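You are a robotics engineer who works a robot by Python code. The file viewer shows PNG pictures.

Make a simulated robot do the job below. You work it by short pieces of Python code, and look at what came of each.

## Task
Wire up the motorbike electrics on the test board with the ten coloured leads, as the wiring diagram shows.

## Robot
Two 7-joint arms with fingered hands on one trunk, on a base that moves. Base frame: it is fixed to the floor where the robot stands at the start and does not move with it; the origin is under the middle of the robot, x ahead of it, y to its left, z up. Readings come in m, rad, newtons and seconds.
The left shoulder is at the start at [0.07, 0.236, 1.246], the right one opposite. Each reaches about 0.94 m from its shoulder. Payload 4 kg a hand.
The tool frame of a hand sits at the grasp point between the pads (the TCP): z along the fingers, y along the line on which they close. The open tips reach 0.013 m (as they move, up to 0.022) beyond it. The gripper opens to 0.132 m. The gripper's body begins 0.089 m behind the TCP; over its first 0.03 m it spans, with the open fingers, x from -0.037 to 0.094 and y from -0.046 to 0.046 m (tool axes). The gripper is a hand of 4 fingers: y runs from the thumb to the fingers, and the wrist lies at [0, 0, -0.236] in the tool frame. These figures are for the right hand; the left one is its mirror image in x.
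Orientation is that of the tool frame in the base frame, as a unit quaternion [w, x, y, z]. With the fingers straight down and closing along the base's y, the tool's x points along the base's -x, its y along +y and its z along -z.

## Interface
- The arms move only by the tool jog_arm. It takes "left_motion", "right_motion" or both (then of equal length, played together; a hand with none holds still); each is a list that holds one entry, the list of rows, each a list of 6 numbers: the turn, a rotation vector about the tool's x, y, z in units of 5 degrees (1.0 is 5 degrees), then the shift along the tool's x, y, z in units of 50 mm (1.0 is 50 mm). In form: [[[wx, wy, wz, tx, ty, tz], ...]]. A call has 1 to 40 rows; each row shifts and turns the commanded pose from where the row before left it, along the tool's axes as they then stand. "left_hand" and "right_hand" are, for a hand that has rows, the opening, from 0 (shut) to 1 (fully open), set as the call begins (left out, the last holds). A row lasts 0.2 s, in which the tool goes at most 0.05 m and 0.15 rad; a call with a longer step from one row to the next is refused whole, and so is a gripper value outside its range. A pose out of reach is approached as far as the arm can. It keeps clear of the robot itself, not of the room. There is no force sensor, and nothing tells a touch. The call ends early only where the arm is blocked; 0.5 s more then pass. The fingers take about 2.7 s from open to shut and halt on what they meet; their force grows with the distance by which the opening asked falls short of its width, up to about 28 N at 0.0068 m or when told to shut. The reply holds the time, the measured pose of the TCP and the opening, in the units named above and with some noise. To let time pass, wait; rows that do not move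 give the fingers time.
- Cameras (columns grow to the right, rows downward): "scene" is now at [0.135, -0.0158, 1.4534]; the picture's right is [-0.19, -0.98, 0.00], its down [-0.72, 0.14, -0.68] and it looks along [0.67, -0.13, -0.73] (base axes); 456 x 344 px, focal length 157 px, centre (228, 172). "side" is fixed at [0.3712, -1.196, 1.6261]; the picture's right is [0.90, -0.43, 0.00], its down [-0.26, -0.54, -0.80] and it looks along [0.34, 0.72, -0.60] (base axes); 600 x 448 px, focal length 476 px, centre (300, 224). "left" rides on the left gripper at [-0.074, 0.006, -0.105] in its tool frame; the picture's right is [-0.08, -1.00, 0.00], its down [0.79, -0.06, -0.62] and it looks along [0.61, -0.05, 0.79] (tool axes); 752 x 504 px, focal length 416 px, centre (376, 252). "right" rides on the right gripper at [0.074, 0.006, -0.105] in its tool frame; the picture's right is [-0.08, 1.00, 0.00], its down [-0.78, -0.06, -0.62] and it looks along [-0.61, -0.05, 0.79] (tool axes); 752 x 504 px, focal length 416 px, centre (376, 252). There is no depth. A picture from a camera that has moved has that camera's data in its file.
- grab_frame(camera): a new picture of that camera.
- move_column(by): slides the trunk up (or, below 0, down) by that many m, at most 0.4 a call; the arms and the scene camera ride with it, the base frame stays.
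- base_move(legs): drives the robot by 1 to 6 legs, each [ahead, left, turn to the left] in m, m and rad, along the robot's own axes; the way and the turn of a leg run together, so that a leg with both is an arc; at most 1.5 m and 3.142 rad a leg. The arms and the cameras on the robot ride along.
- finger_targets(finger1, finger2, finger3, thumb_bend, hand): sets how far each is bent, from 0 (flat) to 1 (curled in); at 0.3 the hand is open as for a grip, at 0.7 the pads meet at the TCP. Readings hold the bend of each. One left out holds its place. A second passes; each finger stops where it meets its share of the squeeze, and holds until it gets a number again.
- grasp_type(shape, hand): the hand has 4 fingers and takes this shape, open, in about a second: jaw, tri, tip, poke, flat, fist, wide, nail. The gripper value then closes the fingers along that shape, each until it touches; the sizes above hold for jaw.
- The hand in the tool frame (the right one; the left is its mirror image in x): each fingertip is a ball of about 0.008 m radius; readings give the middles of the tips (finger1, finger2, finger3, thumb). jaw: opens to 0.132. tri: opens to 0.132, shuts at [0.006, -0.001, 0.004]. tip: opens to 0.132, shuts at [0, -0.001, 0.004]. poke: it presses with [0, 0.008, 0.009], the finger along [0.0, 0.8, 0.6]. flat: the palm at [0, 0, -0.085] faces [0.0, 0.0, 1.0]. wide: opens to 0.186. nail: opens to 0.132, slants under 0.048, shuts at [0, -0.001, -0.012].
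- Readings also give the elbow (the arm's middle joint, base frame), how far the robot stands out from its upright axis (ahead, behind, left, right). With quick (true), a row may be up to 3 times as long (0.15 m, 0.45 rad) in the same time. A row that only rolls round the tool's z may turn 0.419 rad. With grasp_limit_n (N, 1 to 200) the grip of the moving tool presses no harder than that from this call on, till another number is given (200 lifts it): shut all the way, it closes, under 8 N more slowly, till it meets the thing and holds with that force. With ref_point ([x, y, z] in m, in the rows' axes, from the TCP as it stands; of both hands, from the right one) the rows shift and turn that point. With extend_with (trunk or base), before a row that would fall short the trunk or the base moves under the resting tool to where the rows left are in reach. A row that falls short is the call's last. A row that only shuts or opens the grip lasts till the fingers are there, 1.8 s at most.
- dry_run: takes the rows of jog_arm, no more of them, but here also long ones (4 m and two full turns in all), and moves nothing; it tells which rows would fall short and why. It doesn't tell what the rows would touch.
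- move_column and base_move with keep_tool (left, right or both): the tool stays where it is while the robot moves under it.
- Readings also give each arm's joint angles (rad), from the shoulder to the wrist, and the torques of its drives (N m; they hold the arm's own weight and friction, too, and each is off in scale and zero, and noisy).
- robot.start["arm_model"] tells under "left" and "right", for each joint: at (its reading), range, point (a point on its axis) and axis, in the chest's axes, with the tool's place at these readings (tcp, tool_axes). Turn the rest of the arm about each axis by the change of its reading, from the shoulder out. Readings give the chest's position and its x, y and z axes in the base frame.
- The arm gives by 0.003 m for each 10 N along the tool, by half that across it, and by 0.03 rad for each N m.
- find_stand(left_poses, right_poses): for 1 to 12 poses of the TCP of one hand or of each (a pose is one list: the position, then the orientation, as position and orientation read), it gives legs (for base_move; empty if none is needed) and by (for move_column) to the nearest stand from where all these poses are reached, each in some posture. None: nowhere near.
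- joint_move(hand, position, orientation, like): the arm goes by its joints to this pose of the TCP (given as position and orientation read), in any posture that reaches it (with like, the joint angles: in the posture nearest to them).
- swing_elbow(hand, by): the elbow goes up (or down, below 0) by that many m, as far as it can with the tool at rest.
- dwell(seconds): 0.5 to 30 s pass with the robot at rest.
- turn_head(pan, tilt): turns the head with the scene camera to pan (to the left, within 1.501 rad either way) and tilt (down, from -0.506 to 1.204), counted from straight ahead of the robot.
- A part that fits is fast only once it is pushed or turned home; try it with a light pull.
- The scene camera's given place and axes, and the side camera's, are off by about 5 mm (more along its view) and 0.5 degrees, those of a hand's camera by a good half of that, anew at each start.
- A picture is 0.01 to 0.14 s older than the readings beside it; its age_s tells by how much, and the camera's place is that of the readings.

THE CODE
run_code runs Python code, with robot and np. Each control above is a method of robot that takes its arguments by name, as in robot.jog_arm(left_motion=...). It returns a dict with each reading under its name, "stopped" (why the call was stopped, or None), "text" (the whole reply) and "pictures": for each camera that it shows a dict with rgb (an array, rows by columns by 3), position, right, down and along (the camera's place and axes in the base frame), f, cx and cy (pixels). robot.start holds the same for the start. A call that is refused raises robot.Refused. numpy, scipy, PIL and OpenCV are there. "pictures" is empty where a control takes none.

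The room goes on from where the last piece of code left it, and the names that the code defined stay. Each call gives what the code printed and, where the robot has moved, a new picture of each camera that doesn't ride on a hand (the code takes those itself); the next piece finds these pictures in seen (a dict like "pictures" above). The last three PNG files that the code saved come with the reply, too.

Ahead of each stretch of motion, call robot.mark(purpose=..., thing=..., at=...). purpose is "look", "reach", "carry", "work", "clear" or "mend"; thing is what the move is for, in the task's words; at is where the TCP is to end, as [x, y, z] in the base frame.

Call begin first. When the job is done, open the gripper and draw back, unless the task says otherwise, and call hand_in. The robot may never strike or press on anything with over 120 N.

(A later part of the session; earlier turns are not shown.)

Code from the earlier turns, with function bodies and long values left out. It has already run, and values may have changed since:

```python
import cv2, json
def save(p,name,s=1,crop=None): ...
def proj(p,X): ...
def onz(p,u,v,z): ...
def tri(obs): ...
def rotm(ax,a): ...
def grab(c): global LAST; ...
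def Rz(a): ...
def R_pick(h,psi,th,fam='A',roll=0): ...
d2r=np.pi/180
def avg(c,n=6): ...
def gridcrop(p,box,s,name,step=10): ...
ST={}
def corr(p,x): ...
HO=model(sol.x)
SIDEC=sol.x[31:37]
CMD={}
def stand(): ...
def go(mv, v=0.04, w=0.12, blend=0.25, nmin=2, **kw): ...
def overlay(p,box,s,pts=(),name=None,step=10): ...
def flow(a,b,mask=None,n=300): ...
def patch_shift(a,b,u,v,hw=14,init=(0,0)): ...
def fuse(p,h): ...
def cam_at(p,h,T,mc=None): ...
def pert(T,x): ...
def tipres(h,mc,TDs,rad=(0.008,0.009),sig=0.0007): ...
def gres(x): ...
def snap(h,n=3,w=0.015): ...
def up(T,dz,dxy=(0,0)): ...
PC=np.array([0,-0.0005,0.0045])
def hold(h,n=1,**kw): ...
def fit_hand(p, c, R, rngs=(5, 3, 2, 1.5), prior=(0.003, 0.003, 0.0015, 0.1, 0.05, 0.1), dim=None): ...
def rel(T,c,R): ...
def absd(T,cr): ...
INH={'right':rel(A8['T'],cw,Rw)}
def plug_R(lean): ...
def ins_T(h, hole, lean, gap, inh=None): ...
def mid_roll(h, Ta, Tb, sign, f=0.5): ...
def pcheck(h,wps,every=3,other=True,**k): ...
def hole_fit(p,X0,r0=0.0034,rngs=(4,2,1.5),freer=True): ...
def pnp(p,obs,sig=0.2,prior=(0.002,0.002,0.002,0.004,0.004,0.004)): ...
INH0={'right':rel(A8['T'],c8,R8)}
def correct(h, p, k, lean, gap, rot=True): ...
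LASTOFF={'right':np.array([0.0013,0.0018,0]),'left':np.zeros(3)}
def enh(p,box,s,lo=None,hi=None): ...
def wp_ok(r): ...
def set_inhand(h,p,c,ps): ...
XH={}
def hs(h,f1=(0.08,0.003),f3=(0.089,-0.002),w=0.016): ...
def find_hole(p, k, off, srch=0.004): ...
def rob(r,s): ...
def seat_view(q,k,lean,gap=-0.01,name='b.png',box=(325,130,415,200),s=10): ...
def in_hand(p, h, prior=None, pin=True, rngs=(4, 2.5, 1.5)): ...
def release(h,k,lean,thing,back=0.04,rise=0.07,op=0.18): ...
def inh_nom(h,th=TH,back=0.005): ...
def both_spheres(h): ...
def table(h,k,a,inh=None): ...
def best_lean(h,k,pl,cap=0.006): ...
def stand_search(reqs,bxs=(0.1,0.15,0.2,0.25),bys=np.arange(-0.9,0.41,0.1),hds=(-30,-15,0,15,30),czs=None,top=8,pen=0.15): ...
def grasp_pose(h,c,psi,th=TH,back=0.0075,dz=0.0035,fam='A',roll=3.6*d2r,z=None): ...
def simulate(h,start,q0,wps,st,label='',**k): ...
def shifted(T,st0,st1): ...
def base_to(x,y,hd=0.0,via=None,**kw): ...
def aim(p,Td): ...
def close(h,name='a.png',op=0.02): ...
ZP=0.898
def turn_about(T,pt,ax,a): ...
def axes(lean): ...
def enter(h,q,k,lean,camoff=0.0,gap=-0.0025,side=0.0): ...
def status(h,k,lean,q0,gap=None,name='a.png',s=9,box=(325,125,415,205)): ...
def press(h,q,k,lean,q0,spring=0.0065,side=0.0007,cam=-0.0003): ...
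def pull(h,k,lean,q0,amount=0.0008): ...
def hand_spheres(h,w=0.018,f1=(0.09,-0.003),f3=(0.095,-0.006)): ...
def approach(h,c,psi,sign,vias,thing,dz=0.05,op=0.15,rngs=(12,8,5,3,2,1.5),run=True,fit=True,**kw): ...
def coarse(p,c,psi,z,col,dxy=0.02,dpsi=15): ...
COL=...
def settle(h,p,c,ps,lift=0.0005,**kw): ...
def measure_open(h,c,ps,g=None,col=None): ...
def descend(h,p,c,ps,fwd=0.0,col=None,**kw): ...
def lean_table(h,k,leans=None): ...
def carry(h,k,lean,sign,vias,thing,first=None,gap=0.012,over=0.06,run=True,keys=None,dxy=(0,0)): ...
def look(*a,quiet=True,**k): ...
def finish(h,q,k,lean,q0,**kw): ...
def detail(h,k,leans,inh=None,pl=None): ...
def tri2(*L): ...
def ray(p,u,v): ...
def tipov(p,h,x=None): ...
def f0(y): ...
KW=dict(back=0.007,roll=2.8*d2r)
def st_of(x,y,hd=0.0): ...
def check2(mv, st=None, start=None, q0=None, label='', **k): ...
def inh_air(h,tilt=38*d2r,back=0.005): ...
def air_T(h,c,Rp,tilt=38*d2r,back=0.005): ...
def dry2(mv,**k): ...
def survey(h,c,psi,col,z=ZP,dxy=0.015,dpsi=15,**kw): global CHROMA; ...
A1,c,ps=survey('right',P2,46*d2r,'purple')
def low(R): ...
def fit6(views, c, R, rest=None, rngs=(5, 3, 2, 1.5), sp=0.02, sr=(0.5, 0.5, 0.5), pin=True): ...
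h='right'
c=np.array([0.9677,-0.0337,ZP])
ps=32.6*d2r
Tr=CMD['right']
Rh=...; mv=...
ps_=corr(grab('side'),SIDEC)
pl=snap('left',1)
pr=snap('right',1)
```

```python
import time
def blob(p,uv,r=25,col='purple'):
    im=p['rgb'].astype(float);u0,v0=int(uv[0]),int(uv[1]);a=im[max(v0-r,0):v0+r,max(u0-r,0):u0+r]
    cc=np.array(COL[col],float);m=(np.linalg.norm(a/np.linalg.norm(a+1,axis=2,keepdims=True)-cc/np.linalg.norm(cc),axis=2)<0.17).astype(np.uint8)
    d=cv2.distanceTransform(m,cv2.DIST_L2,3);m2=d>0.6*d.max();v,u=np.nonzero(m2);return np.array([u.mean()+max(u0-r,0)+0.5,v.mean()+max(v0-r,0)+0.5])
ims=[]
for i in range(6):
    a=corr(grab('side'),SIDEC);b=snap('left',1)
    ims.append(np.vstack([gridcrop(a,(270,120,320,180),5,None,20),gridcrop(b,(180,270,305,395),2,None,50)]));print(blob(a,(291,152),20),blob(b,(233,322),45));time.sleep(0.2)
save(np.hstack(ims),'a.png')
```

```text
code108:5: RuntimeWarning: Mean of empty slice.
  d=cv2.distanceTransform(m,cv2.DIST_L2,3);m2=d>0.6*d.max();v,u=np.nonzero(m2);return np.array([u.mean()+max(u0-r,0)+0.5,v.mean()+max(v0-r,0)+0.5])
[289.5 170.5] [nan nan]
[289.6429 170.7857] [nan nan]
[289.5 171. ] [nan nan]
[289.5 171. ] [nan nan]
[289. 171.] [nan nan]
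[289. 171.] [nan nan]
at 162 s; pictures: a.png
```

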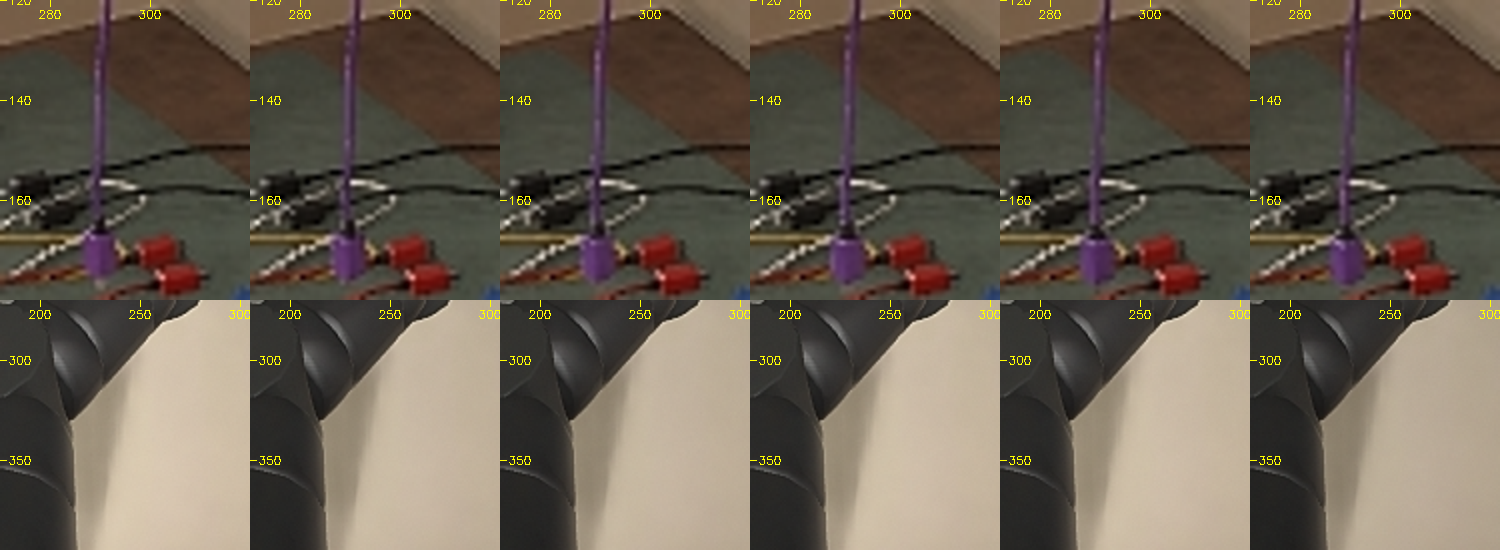

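```python
a=corr(avg('side'),SIDEC);s_=avg('scene');pr=snap('right',2);pl=snap('left',2)
ua=blob(a,(289,170),15);print(ua)
save(np.hstack([gridcrop(a,(260,140,320,200),10,None,10),gridcrop(s_,(195,135,255,195),10,None,10)]),'a.png');save(pr['rgb'],'b.png');save(pl['rgb'],'c.png')
```

```text
[289.5    173.1923]
at 167 s; pictures: a.png, b.png, c.png
```

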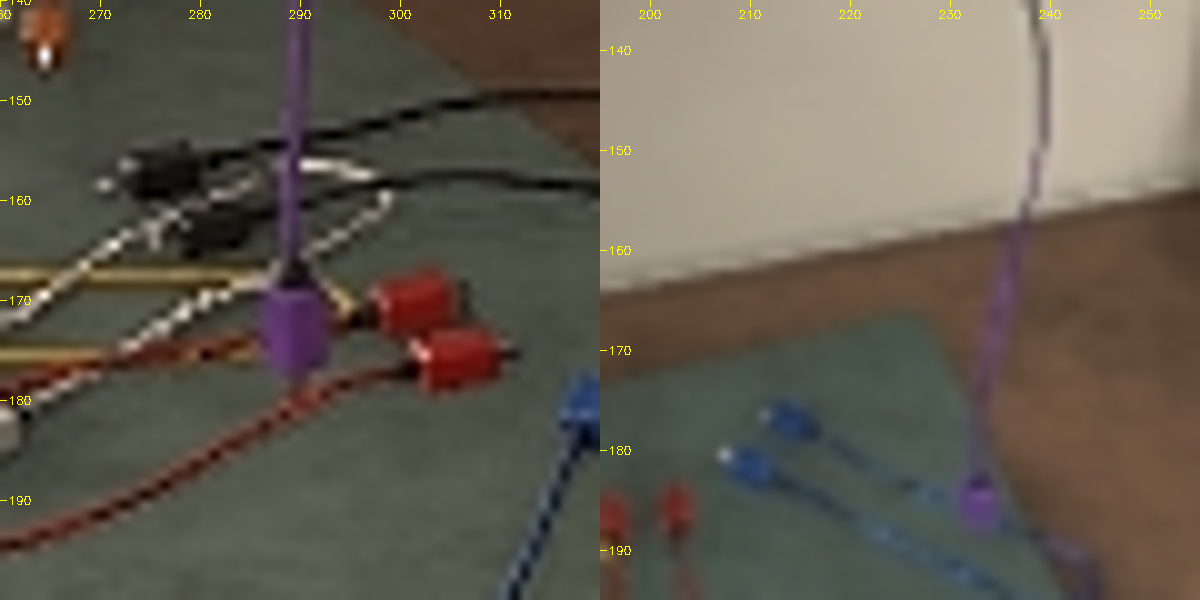

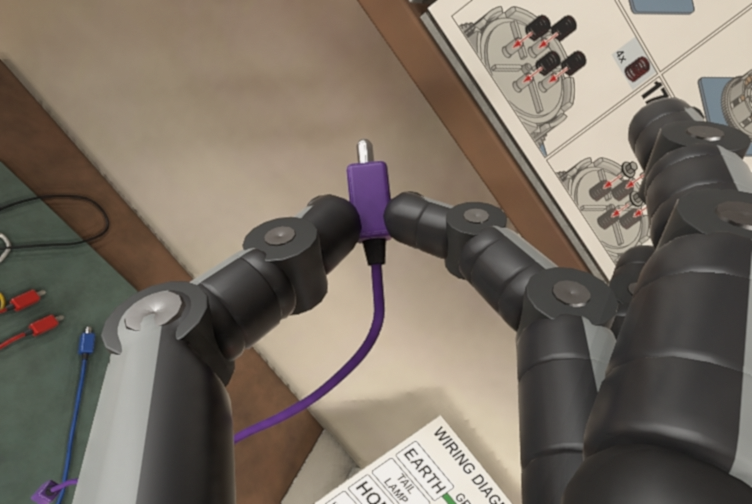

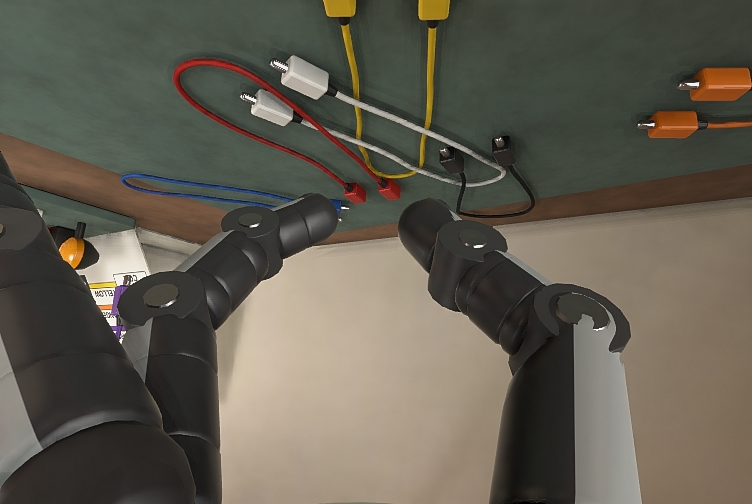

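```python
a=corr(avg('side'),SIDEC);pr=snap('right',3);pl=snap('left',2)
ua=blob(a,(289,172),15);ur=blob(pr,(46,490),20);print(ua,ur)
X,res=tri([(a,*ua),(pr,*ur)]);print(X,res,proj(pl,X),tri([(a,*ua),(s_,232.8,185.3)]))
pr['occ']=np.zeros((0,4)) if False else pr['occ']
best=[]
for le in range(120,210,15):
    c6,R6,Es,I=fit6([pr],X,plug_R(le*d2r),rngs=(3,2,1.5),sp=0.004,sr=(0.3,0.1,0.1),pin=False)
    best.append((I['cost'],c6,R6,Es));print(le,np.round(c6,4),np.round(R6[:,0],2),round(np.arctan2(R6[1,2],R6[0,2])/d2r%360),I)
b=min(best,key=lambda t:t[0])
save(np.hstack([overlay(pr,(20,464,80,504),14,[(b[3][0]['uv'],(0,255,255))]),enh(pr,(20,464,80,504),14)]),'a.png')
```

```text
[289.5714 173.3571] [ 47.0753 494.5548]
[ 0.7917 -0.2408  1.0145] [array([ 0.5, -0.1]), array([-2. ,  1.1])] [119.8965 301.8422] (array([ 0.7865, -0.2447,  1.0153]), [array([-0.7,  0.7]), array([-0.1, -0.6])])
120 [ 0.793  -0.2406  1.0152] [-0.08 -0.05 -1.  ] 113 {'rms': array([0.42]), 'bias': np.float64(0.19), 'sd': array([1.3, 0.6, 3.9, 7.4, 2.2, 4.5]), 'cost': np.float64(2.4)}
135 [ 0.7915 -0.2417  1.0151] [-0.07 -0.07 -1.  ] 130 {'rms': array([0.28]), 'bias': np.float64(0.22), 'sd': array([1. , 0.5, 3.9, 6.7, 2.5, 3.5]), 'cost': np.float64(3.1)}
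150 [ 0.7912 -0.2417  1.0147] [-0.01 -0.1  -0.99] 151 {'rms': array([0.29]), 'bias': np.float64(0.06), 'sd': array([0.9, 0.6, 3.9, 7.1, 2.9, 2.8]), 'cost': np.float64(2.9)}
165 [ 0.7922 -0.2412  1.0144] [-0.03 -0.13 -0.99] 158 {'rms': array([0.17]), 'bias': np.float64(-0.06), 'sd': array([0.8, 0.5, 3.9, 5.5, 2.9, 2.3]), 'cost': np.float64(1.5)}
180 [ 0.7942 -0.2406  1.0153] [-0.01  0.01 -1.  ] 197 {'rms': array([0.33]), 'bias': np.float64(0.11), 'sd': array([0.8, 0.4, 3.9, 5.8, 2.2, 2. ]), 'cost': np.float64(1.7)}
195 [ 0.7937 -0.2405  1.0152] [-0.03 -0.02 -1.  ] 198 {'rms': array([0.29]), 'bias': np.float64(0.13), 'sd': array([0.9, 0.4, 3.9, 3.8, 2.9, 1.9]), 'cost': np.float64(1.9)}
at 171 s; pictures: a.png
```

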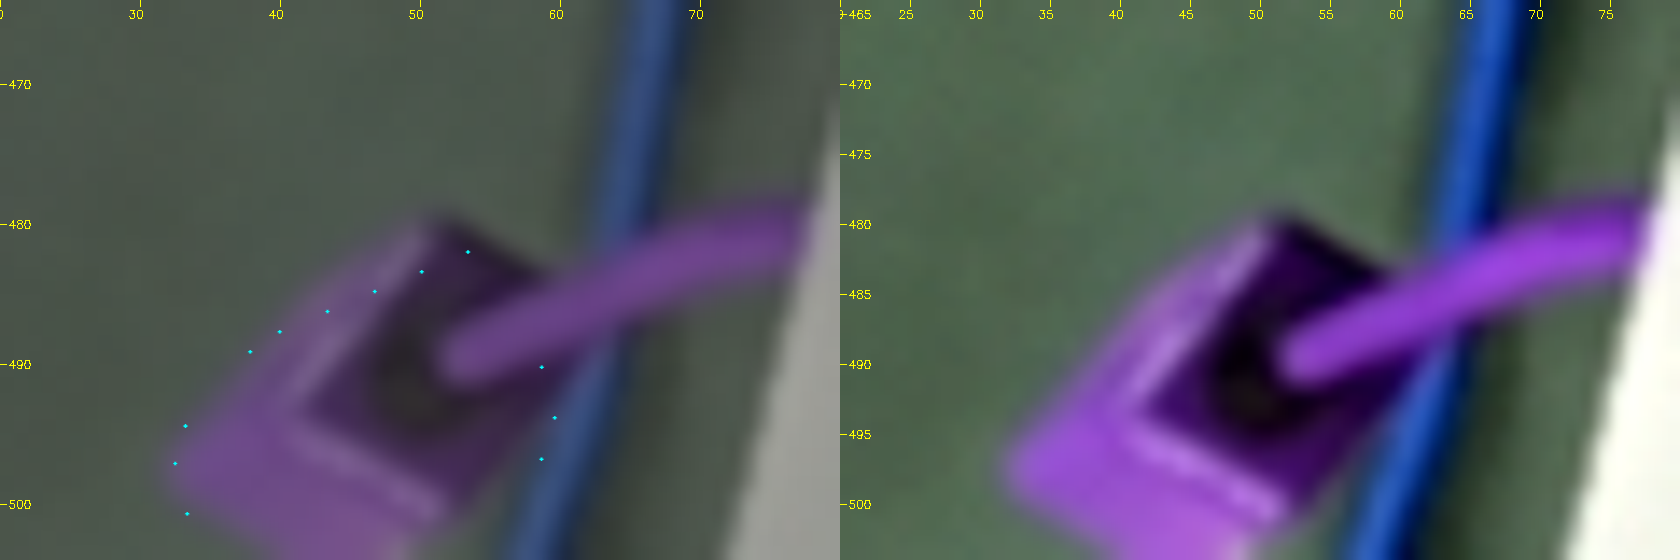

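```python
K4=np.array([onz(pr,u,v,1.0265) for u,v in[(51.5,479),(39.8,494),(52,501.3)]]);print(K4)
for e in(K4[1]-K4[0],K4[2]-K4[1]):print(np.linalg.norm(e),np.arctan2(e[1],e[0])/d2r%90)
print(ST['right_elbow'])
for le in(110,130,150,170,190,200):
    Lc=air_T('left',X,plug_R(le*d2r));hv=plug_R(le*d2r)[:,2];Lp=(Lc[0]+0.05*hv,Lc[1])
    check2({'left':[Lp,Lc]},label=str(le))
```

```text
[[ 0.7988 -0.2328  1.0265]
 [ 0.7879 -0.2361  1.0265]
 [ 0.7903 -0.2467  1.0265]]
0.011404221190276677 16.98407388685436
0.010894227006703222 12.71751180853984
[0.5397, -0.5921, 1.3317]
110 left 9 rows err 0.0000 margin 0.20 room 0.097 mat @1 end 0.109 mat q [ 1.44  0.34 -1.73  1.61 -0.71 -0.13 -0.04]
   arm-arm 0.124 @8 end 0.124
130 left 9 rows err 0.0000 margin 0.19 room 0.097 mat @1 end 0.109 mat q [ 1.43  0.3  -1.72  1.71 -0.77 -0.45  0.34]
   arm-arm 0.109 @8 end 0.109
150 left 10 rows err 0.0000 margin 0.19 room 0.097 mat @1 end 0.109 mat q [ 1.48  0.16 -1.77  1.7  -0.96 -0.66  0.86]
   arm-arm 0.083 @9 end 0.083
170 left 10 rows err 0.0000 margin 0.18 room 0.097 mat @1 end 0.109 mat q [ 1.65 -0.1  -1.95  1.59 -1.15 -0.59  1.52]
   arm-arm 0.066 @9 end 0.066
190 left 10 rows err 0.0000 margin 0.03 room 0.097 mat @1 end 0.111 mat q [ 1.72 -0.35 -2.06  1.37 -1.3  -0.38  1.95]
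   arm-arm 0.045 @9 end 0.045
200 left 10 rows err 0.0128 margin 0.02 room 0.097 mat @1 end 0.112 mat q [ 1.63 -0.38 -1.97  1.22 -1.45 -0.41  2.01]
   arm-arm 0.039 @9 end 0.039
at 171 s; pictures: none, as the robot has not moved
```

```python
X=np.array([0.7917,-0.2405,1.0145]);Rp=plug_R(105*d2r);Lc=air_T('left',X,Rp);Lp=(Lc[0]+0.04*Rp[:,2],Lc[1])
mv={'left':[(np.array([0.745,-0.10,1.02]),mid_roll('left',CMD['left'],Lp,0,0.8)),Lp]}
check2(mv)
if dry2({'left':mv['left']+[Lc]}):
    robot.mark(purpose='reach',thing='purple lead, hanging plug for the horn',at=[float(x) for x in Lc[0]])
    go(mv,w=0.14,v=0.035)
    V1=snap('left',3);CHROMA=False
    uv=blob(V1,proj(V1,X),40);o,d=ray(V1,*uv);X1=o+d*((X-o)@d);print(uv,X1)
    c6,R6,Es,I=fit6([V1],X1,Rp,rngs=(6,4,2,1.5),sp=0.004,sr=(0.15,0.15,0.15));print(c6,np.round(R6[:,0],3),np.arctan2(R6[1,2],R6[0,2])/d2r,I)
    bx=(int(uv[0]-50),int(uv[1]-60),int(uv[0]+50),int(uv[1]+60))
    save(np.hstack([overlay(V1,bx,8,[(Es[0]['e'],(255,0,0)),(Es[0]['uv'],(0,255,255))]),enh(V1,bx,8)]),'a.png');save(V1['rgb'],'b.png')
```

```text
left 9 rows err 0.0000 margin 0.20 room 0.097 mat @1 end 0.109 mat q [ 1.45  0.45 -1.74  1.67 -0.7  -0.05 -0.14]
   arm-arm 0.157 @8 end 0.157
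10 rows: every row is in reach
left 10 rows; err mm [-0.1  2.  -0.1] deg [-0.2  -0.14 -0.09] q [1.518, 0.464, -1.826, 1.707, -0.634, -0.031, -0.103]
[378.1486 233.0429] [ 0.796  -0.2378  1.0104]
[ 0.797  -0.2413  1.0116] [ 0.021 -0.178 -0.984] 100.01826708876517 {'rms': array([0.35]), 'bias': np.float64(-0.03), 'sd': array([0.6, 1.9, 0.6, 0.9, 2.2, 0.4]), 'cost': np.float64(11.1)}
at 179 s; pictures: scene, side, a.png, b.png
```

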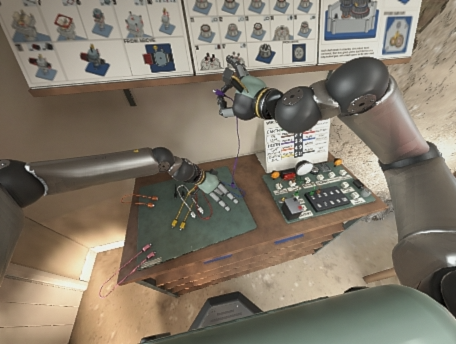

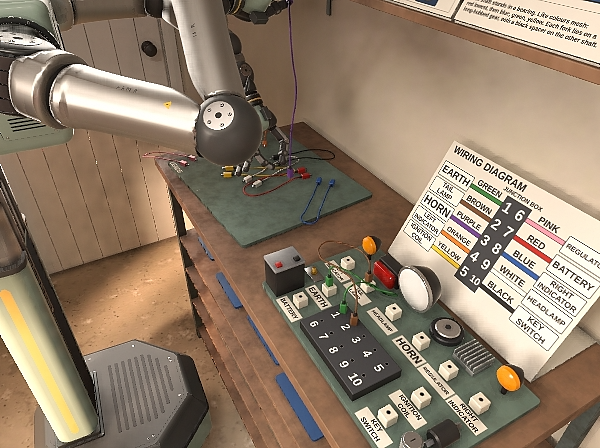

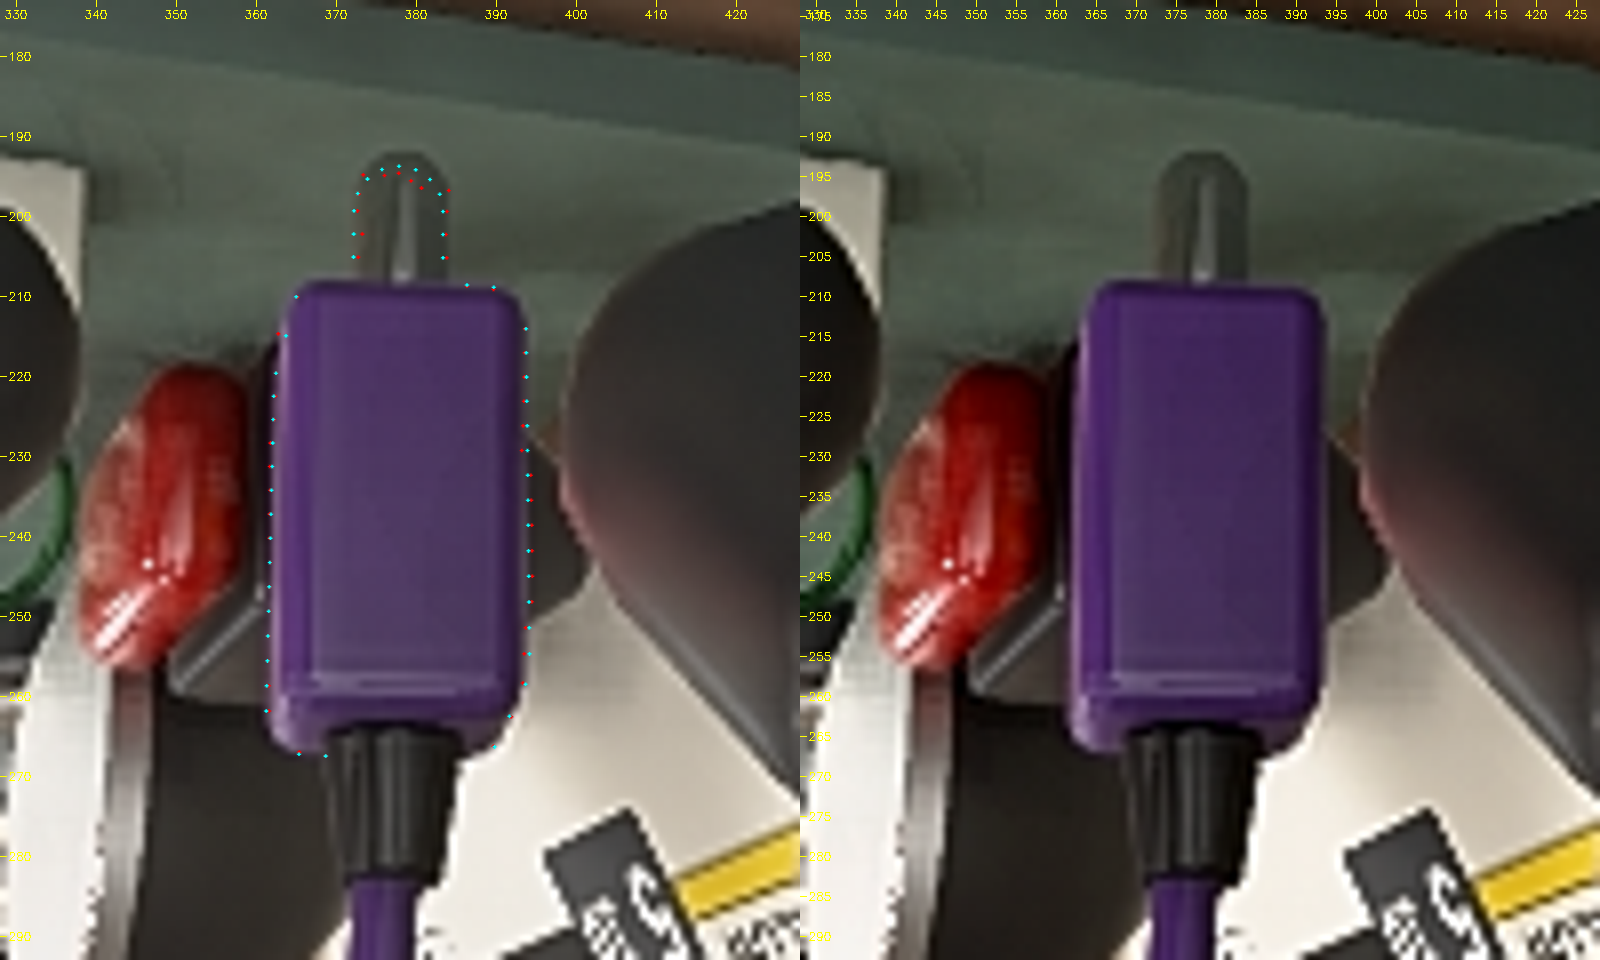

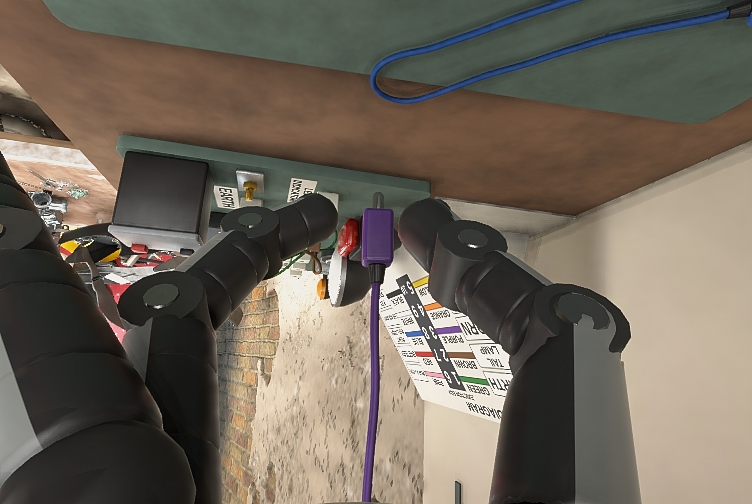

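```python
def manual_fit(p,c,R,tipv=None):
    pass
V1=snap('left',4);CHROMA=False
for pit in(0,5,10):
    R0=plug_R(100*d2r);R0=R0@rotm([0,1,0],pit*d2r)
    c6,R6,Es,I=fit6([V1],[0.7968,-0.240,1.0110],R0,rngs=(3,2,2,2,1.5),sp=0.006,sr=(0.15,0.3,0.15));print(pit,np.round(R0[:,0],2),c6,np.round(R6[:,0],3),round(np.arctan2(R6[1,2],R6[0,2])/d2r,1),I)
save(np.hstack([overlay(V1,bx,8,[(Es[0]['e'],(255,0,0)),(Es[0]['uv'],(0,255,255))]),enh(V1,bx,8)]),'a.png')
a=corr(avg('side'),SIDEC);pr=snap('right',3)
K8=np.array([[x,y,z] for x in(-0.012,0.012) for y in(-0.00625,0.00625) for z in(-0.00625,0.00625)]+[[0.022,0,0]])
def cov(p,c,R,col='purple'):
    uv=proj(p,K8@R.T+c);return uv
ur=cov(pr,c6,R6);ur+=np.array([51.5,490])-ur[:4].mean(0);ur0=cov(pr,c6,plug_R(100*d2r));ur0+=np.array([51.5,490])-ur0[:4].mean(0)
save(np.hstack([overlay(pr,(15,454,85,504),12,[(ur,(0,255,255)),(ur0,(255,0,0))]),gridcrop(a,(265,135,315,185),12,None,10)]),'b.png');save(pr['rgb'],'c.png')
```

```text
0 [ 0.  0. -1.] [ 0.7976 -0.243   1.0111] [-0.008 -0.074 -0.997] 100.5 {'rms': array([0.33]), 'bias': np.float64(0.02), 'sd': array([0.6, 1.7, 0.5, 0.9, 1.6, 0.4]), 'cost': np.float64(9.5)}
5 [ 0.02 -0.09 -1.  ] [ 0.7976 -0.243   1.0111] [-0.007 -0.077 -0.997] 100.6 {'rms': array([0.33]), 'bias': np.float64(0.03), 'sd': array([0.6, 1.7, 0.5, 0.9, 1.6, 0.4]), 'cost': np.float64(9.3)}
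10 [ 0.03 -0.17 -0.98] [ 0.7974 -0.2423  1.0112] [ 0.04  -0.231 -0.972] 101.0 {'rms': array([0.37]), 'bias': np.float64(0.09), 'sd': array([0.7, 2.1, 0.6, 0.8, 2.2, 0.4]), 'cost': np.float64(11.0)}
at 184 s; pictures: a.png, b.png, c.png
```

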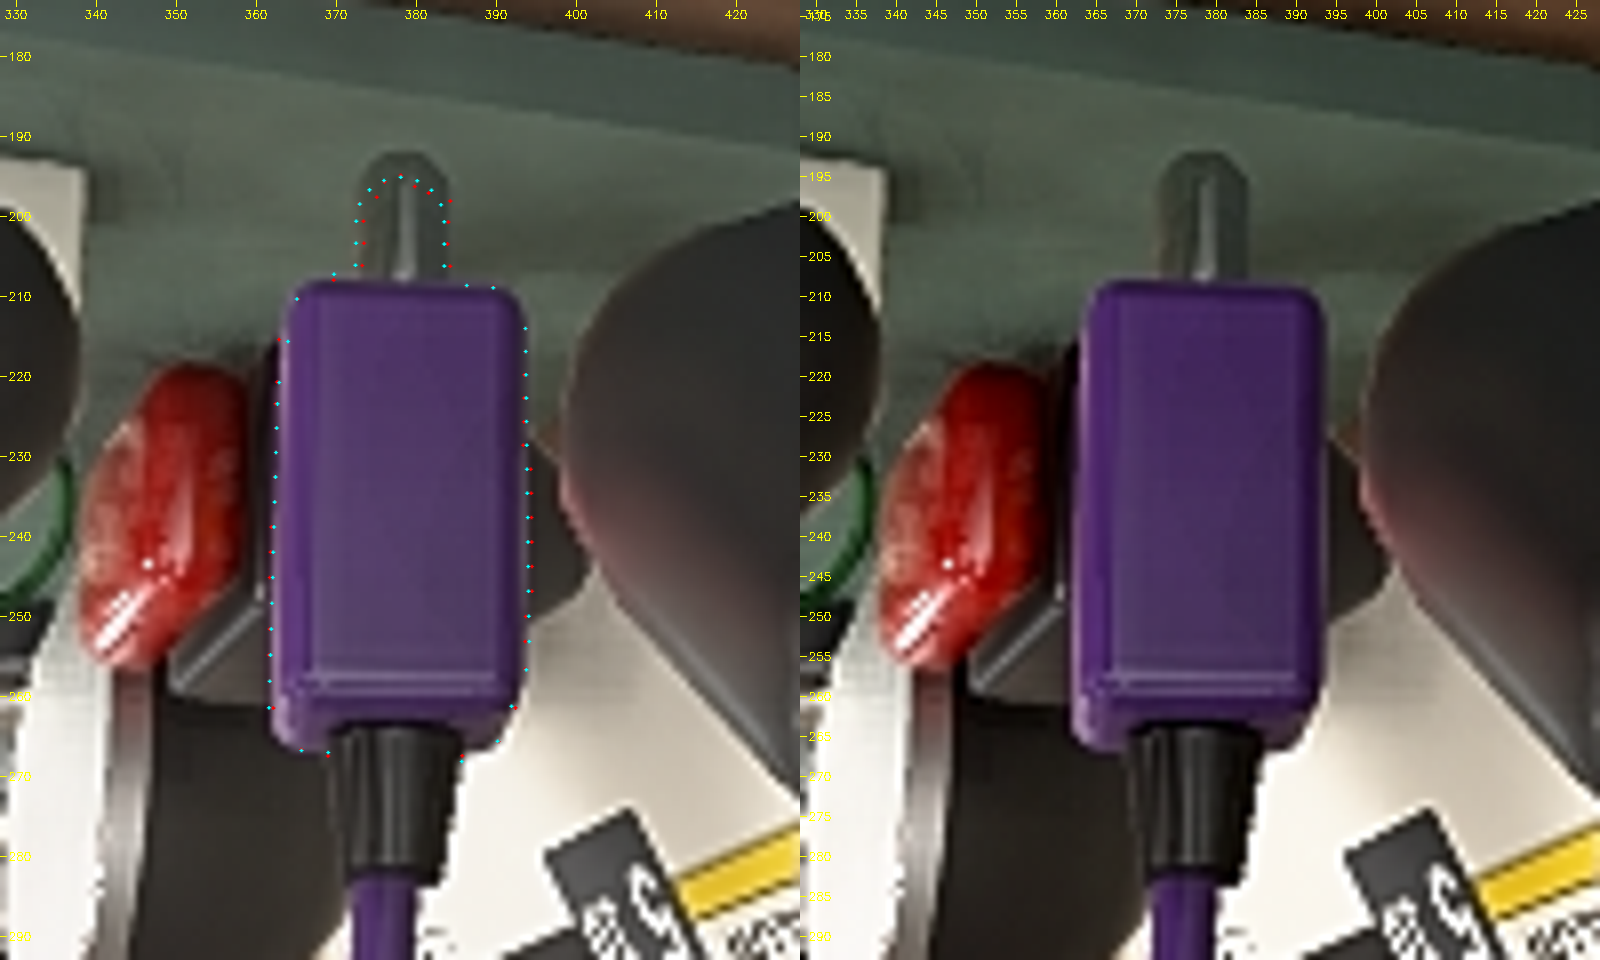

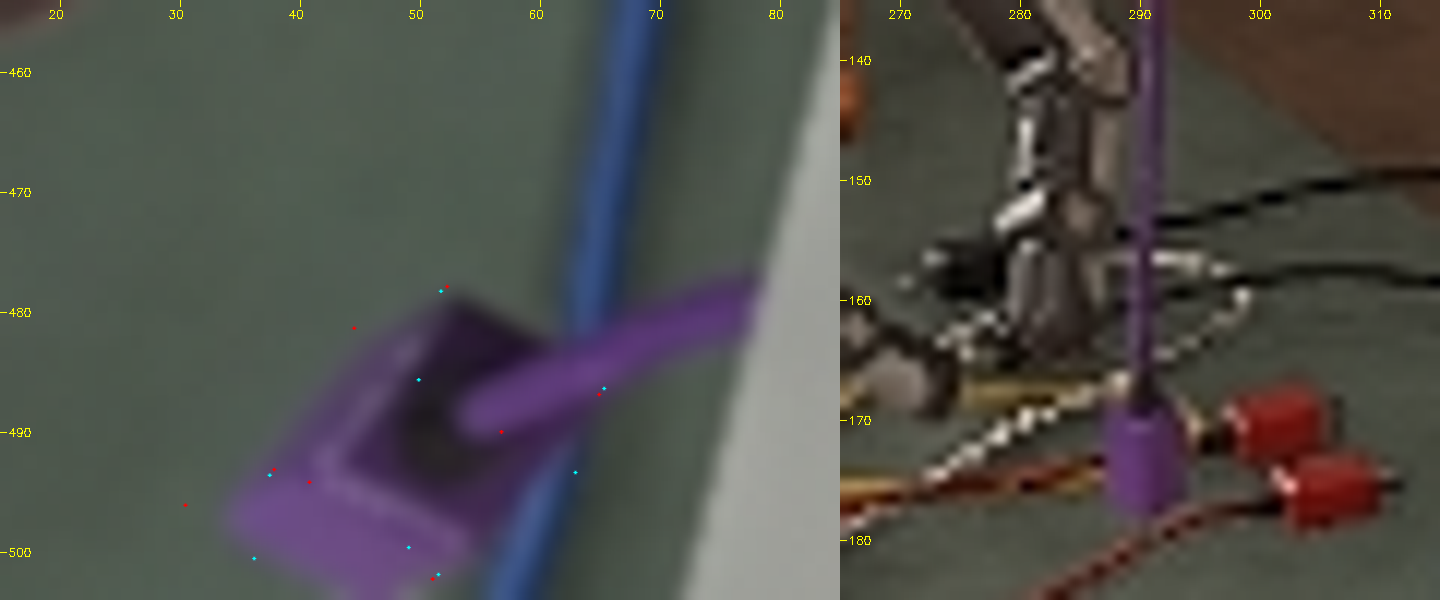

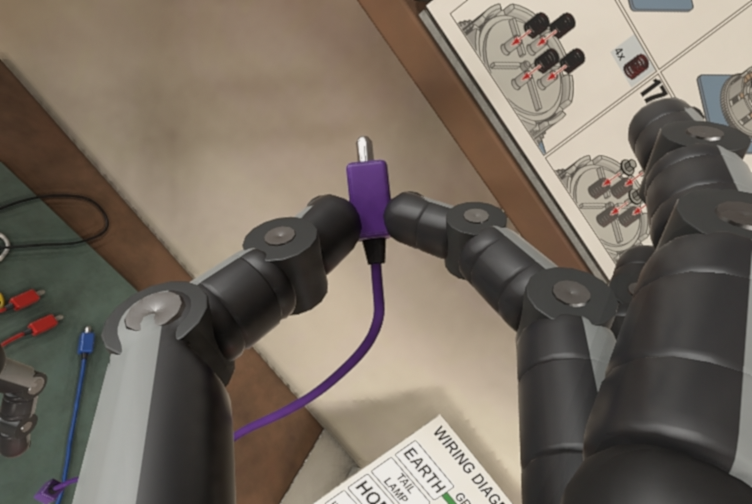

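```python
h='left'
c6,R6,Es,I=fit6([V1],[0.7972,-0.2415,1.0110],plug_R(100*d2r),rngs=(3,2,2,1.5),sp=0.003,sr=(0.15,0.3,0.15));print(c6,R6[:,0],I)
Lc=air_T(h,c6,R6,back=0.006);T=aim(V1,Lc)
go({h:[(T[0]+0.018*R6[:,2],T[1]),T]},v=0.014)
V2=snap(h,2);pr=snap('right',2)
c7,R7,Es,I=fit6([V2],c6,R6,rngs=(6,4,2,2,1.5),sp=0.003,sr=(0.1,0.1,0.1));print(c7,R7[:,0],I)
ci,Ri=rel(V2['T'],c7,R7);print('pinch in plug frame',Ri.T@(PC-ci)*1000,Ri[:,0])
bx=(310,130,440,290)
save(np.hstack([overlay(V2,bx,5,[(Es[0]['e'],(255,0,0)),(Es[0]['uv'],(0,255,255))]),enh(pr,(0,424,100,504),10)]),'a.png')
```

```text
[ 0.7975 -0.2428  1.0112] [-0.0076 -0.0731 -0.9973] {'rms': array([0.33]), 'bias': np.float64(-0.01), 'sd': array([0.5, 1.5, 0.5, 0.9, 1.6, 0.4]), 'cost': np.float64(10.1)}
left 5 rows; err mm [-1.   2.5 -0.8] deg [0.05 0.12 0.02] q [1.478, 0.363, -1.808, 1.534, -0.585, 0.096, -0.195]
[ 0.7967 -0.2404  1.0116] [-0.0097 -0.0715 -0.9974] {'rms': array([0.26]), 'bias': np.float64(0.12), 'sd': array([0.2, 1.2, 0.4, 0.6, 1.2, 0.2]), 'cost': np.float64(9.3)}
pinch in plug frame [-4.7354  0.4203 -1.6148] [-0.614  -0.0002  0.7893]
at 190 s; pictures: scene, side, a.png
```

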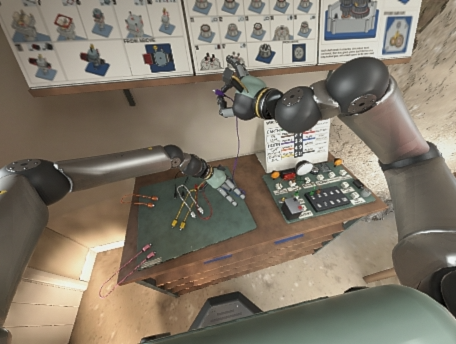

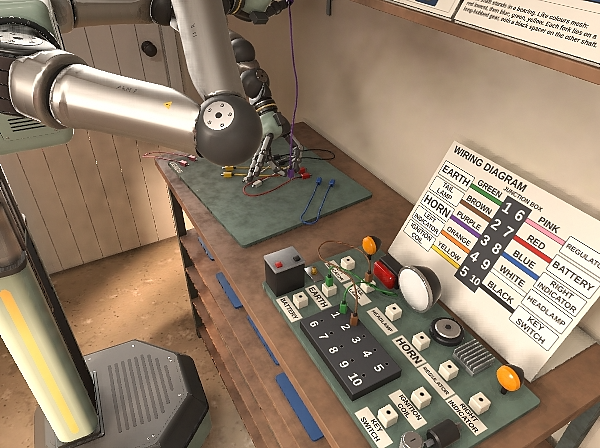

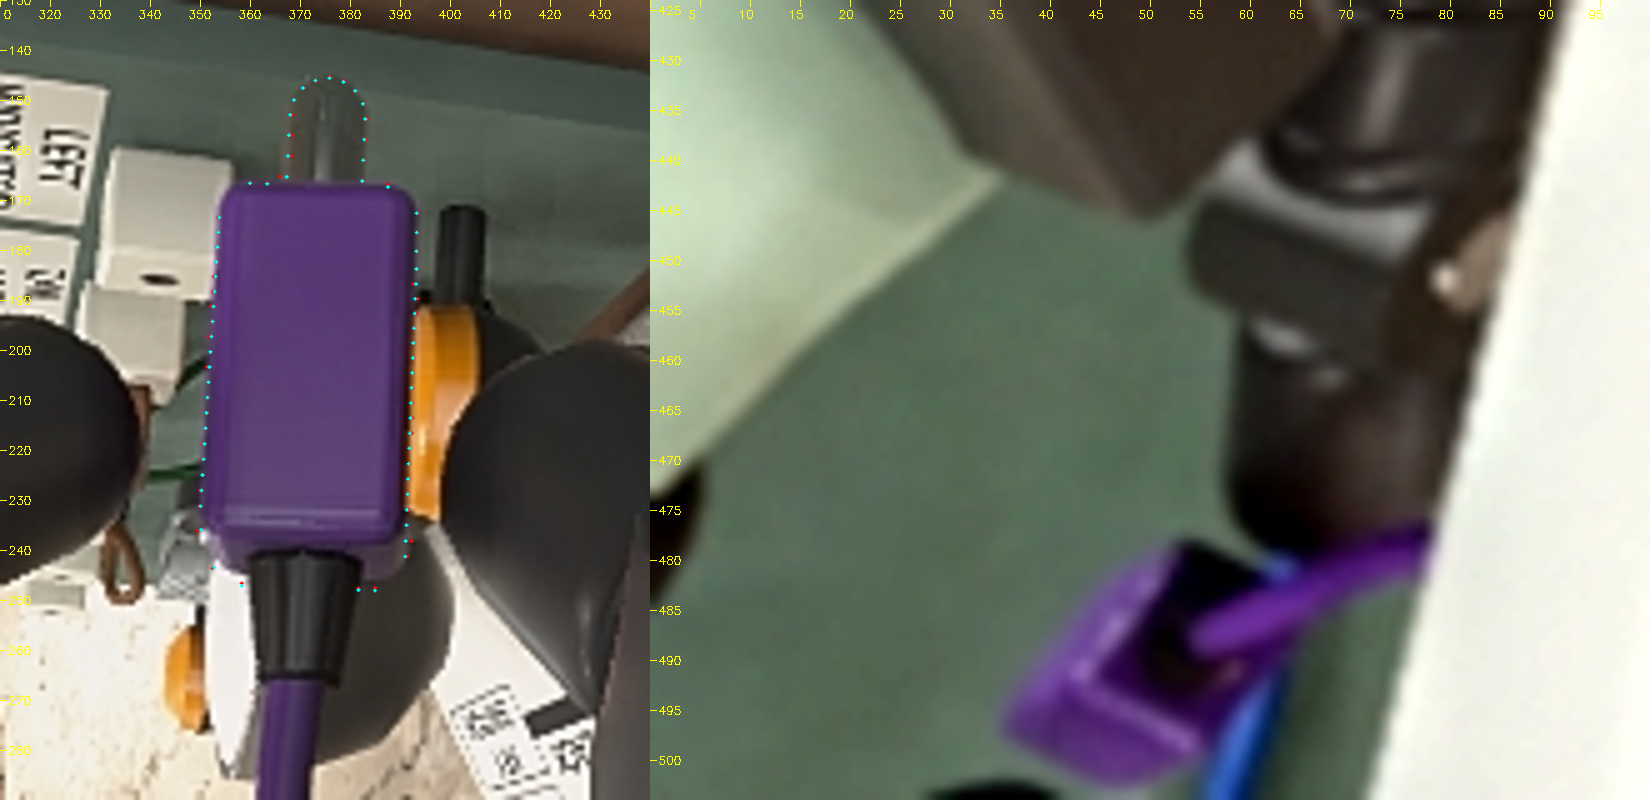

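```python
hold('left',1,left_hand=0.02)
V3=snap('left',3);pr3=snap('right',3);print(ST['left_opening'],V3['tips'])
bx=(310,120,440,280)
save(np.hstack([enh(V3,bx,5),enh(pr3,(0,424,100,504),10)]),'a.png');save(enh(pr3,(310,110,440,280),5),'b.png')
```

```text
0.0109 [[-0.0234  0.0935 -0.004 ]
 [ 0.0007  0.0112  0.0037]
 [ 0.0231  0.0922 -0.0038]
 [ 0.0003 -0.0132  0.0021]]
at 195 s; pictures: scene, side, a.png, b.png
```

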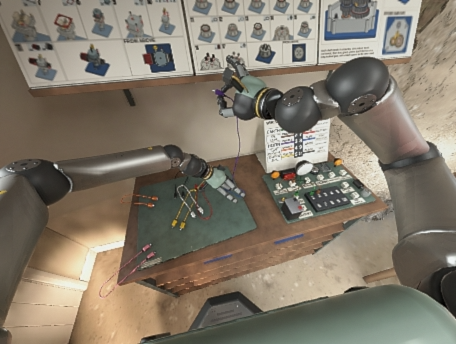

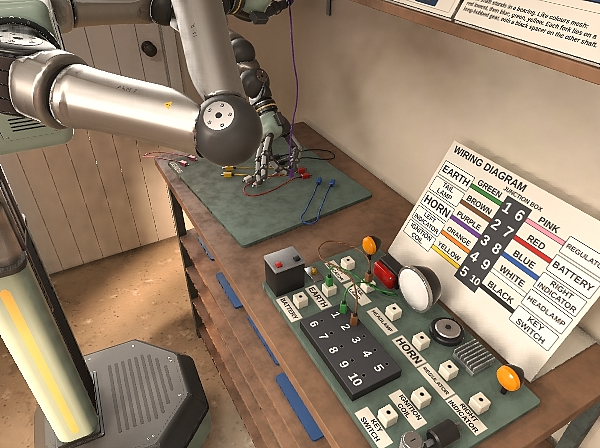

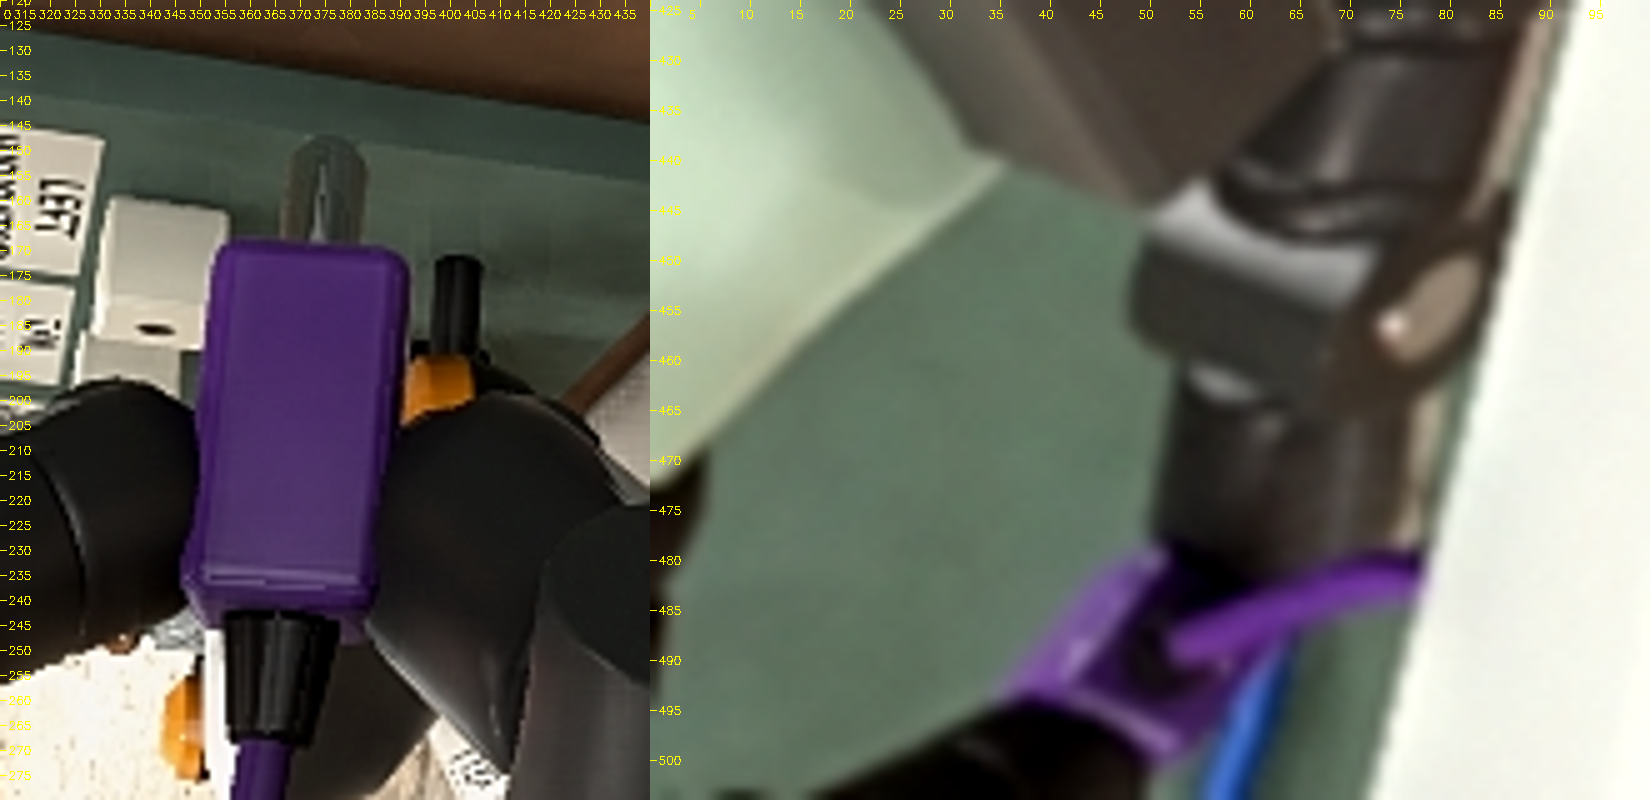

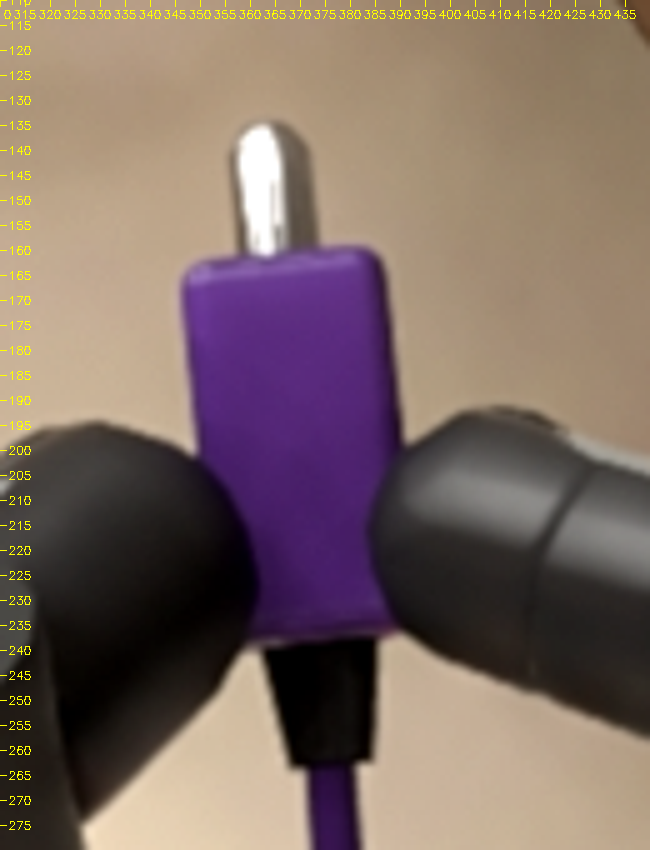

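```python
INH0['left']=rel(V3['T'],c7+0.0015*(-R7[:,2]),R7);INH['left']=INH0['left'];XH.pop('left',None)
s0=stand();s2=st_of(0.22,-0.70)
TL=ins_T('left',HO['HORN'],158*d2r,0.012);TR=ins_T('right',HO['J3'],235*d2r,0.012)
Lr=shifted(up(TL,0.105),s2,s0);Rr=shifted(up(TR,0.15,(-0.05,-0.23)),s2,s0);Tr=CMD['right'];Tl=CMD['left']
mv={'left':[(0.5*(Tl[0]+Lr[0]),mid_roll('left',Tl,Lr,0,0.5)),Lr],'right':[(np.array([0.72,-0.35,1.29]),mid_roll('right',Tr,Rr,-1,0.35)),Rr]}
q1=check2(mv)
if dry2(mv):
    robot.mark(purpose='carry',thing='purple lead, to horn and hole 3',at=[float(x) for x in TL[0]])
    r=go(mv,w=0.14,v=0.035)
    save(np.vstack([snap('right',1)['rgb'],snap('left',1)['rgb']]),'a.png')
```

```text
left 21 rows err 0.0000 margin 0.48 room 0.110 mat @1 end 0.151 mat q [ 1.55  0.32 -1.72  1.74 -0.98 -0.55  0.8 ]
 right 21 rows err 0.0015 margin 0.02 room 0.097 shelf @1 end 0.154 battery q [ 0.78  1.47 -0.82  2.24 -0.92  0.14 -0.22]
   arm-arm 0.125 @17 end 0.130
21 rows: every row is in reach
left 21 rows; err mm [-0.4  2.1  1.3] deg [-0.12 -0.    0.11] q [1.56, 0.333, -1.716, 1.763, -0.984, -0.559, 0.81]
right 21 rows; err mm [-0.4  3.4  0.8] deg [0.   0.18 0.21] q [0.653, 1.449, -0.661, 2.25, -0.958, 0.131, -0.211]
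at 204 s; pictures: scene, side, a.png
```

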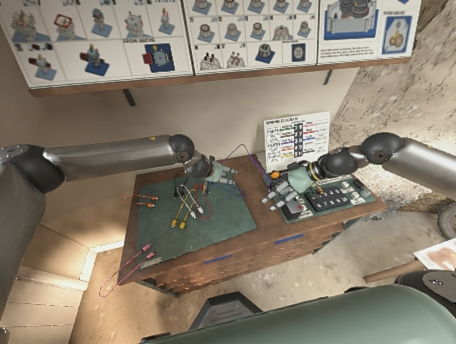

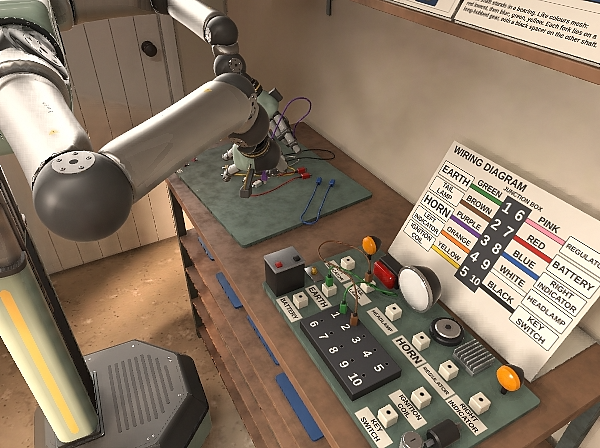

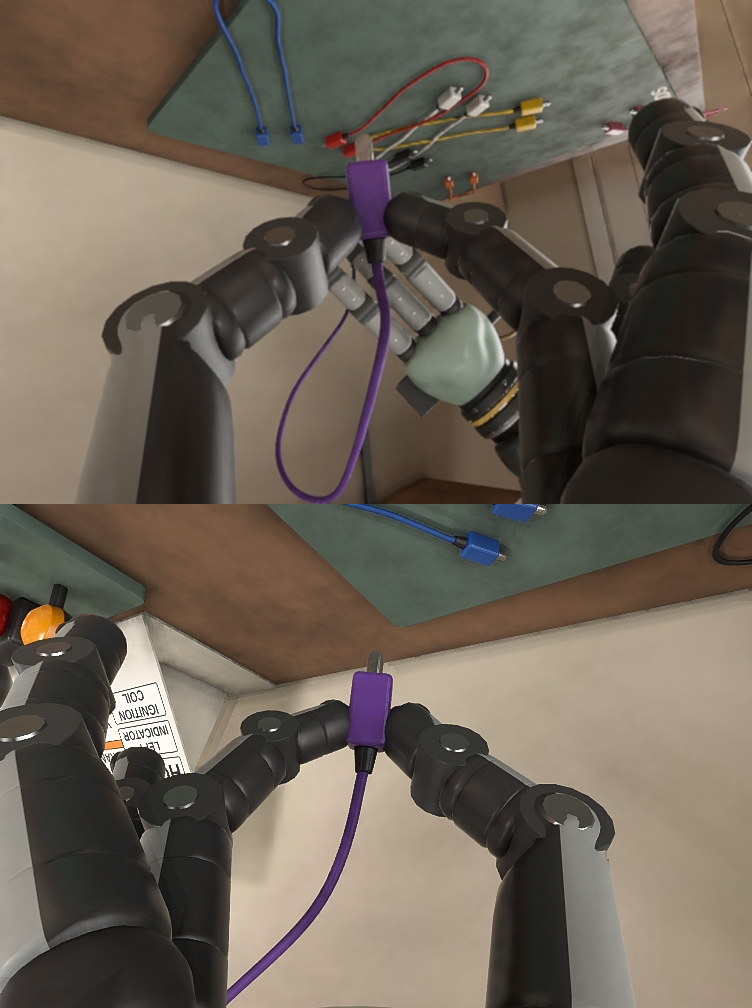

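```python
r=base_to(0.22,-0.70,0.0);print(r['stopped'],ST['right_elbow'])
h='left';V4=snap(h,4);CHROMA=False
cw,Rw=absd(V4['T'],INH[h])
c8,R8,Es,I=fit6([V4],cw,Rw,rngs=(6,4,2,2,1.5),sp=0.003,sr=(0.1,0.1,0.1));ci,Ri=rel(V4['T'],c8,R8);print('pinch in plug frame',Ri.T@(PC-ci)*1000,Ri[:,0],I)
bx=(320,130,430,280)
save(np.hstack([overlay(V4,bx,6,[(Es[0]['e'],(255,0,0)),(Es[0]['uv'],(0,255,255))]),np.pad(V4['rgb'],((0,900-504),(0,0),(0,0)))]),'a.png');print(LASTOFF)
```

```text
base [0.2196, -0.6889, -0.007] t 207.9
None [0.3422, -1.2689, 1.3387]
pinch in plug frame [-5.4376 -0.9801  1.443 ] [-0.6444 -0.0569  0.7626] {'rms': array([0.2]), 'bias': np.float64(0.21), 'sd': array([0.9, 0.4, 0.4, 0.8, 1.3, 0.5]), 'cost': np.float64(5.2)}
{'right': array([0., 0., 0.]), 'left': array([0., 0., 0.])}
at 208 s; pictures: scene, side, a.png
```

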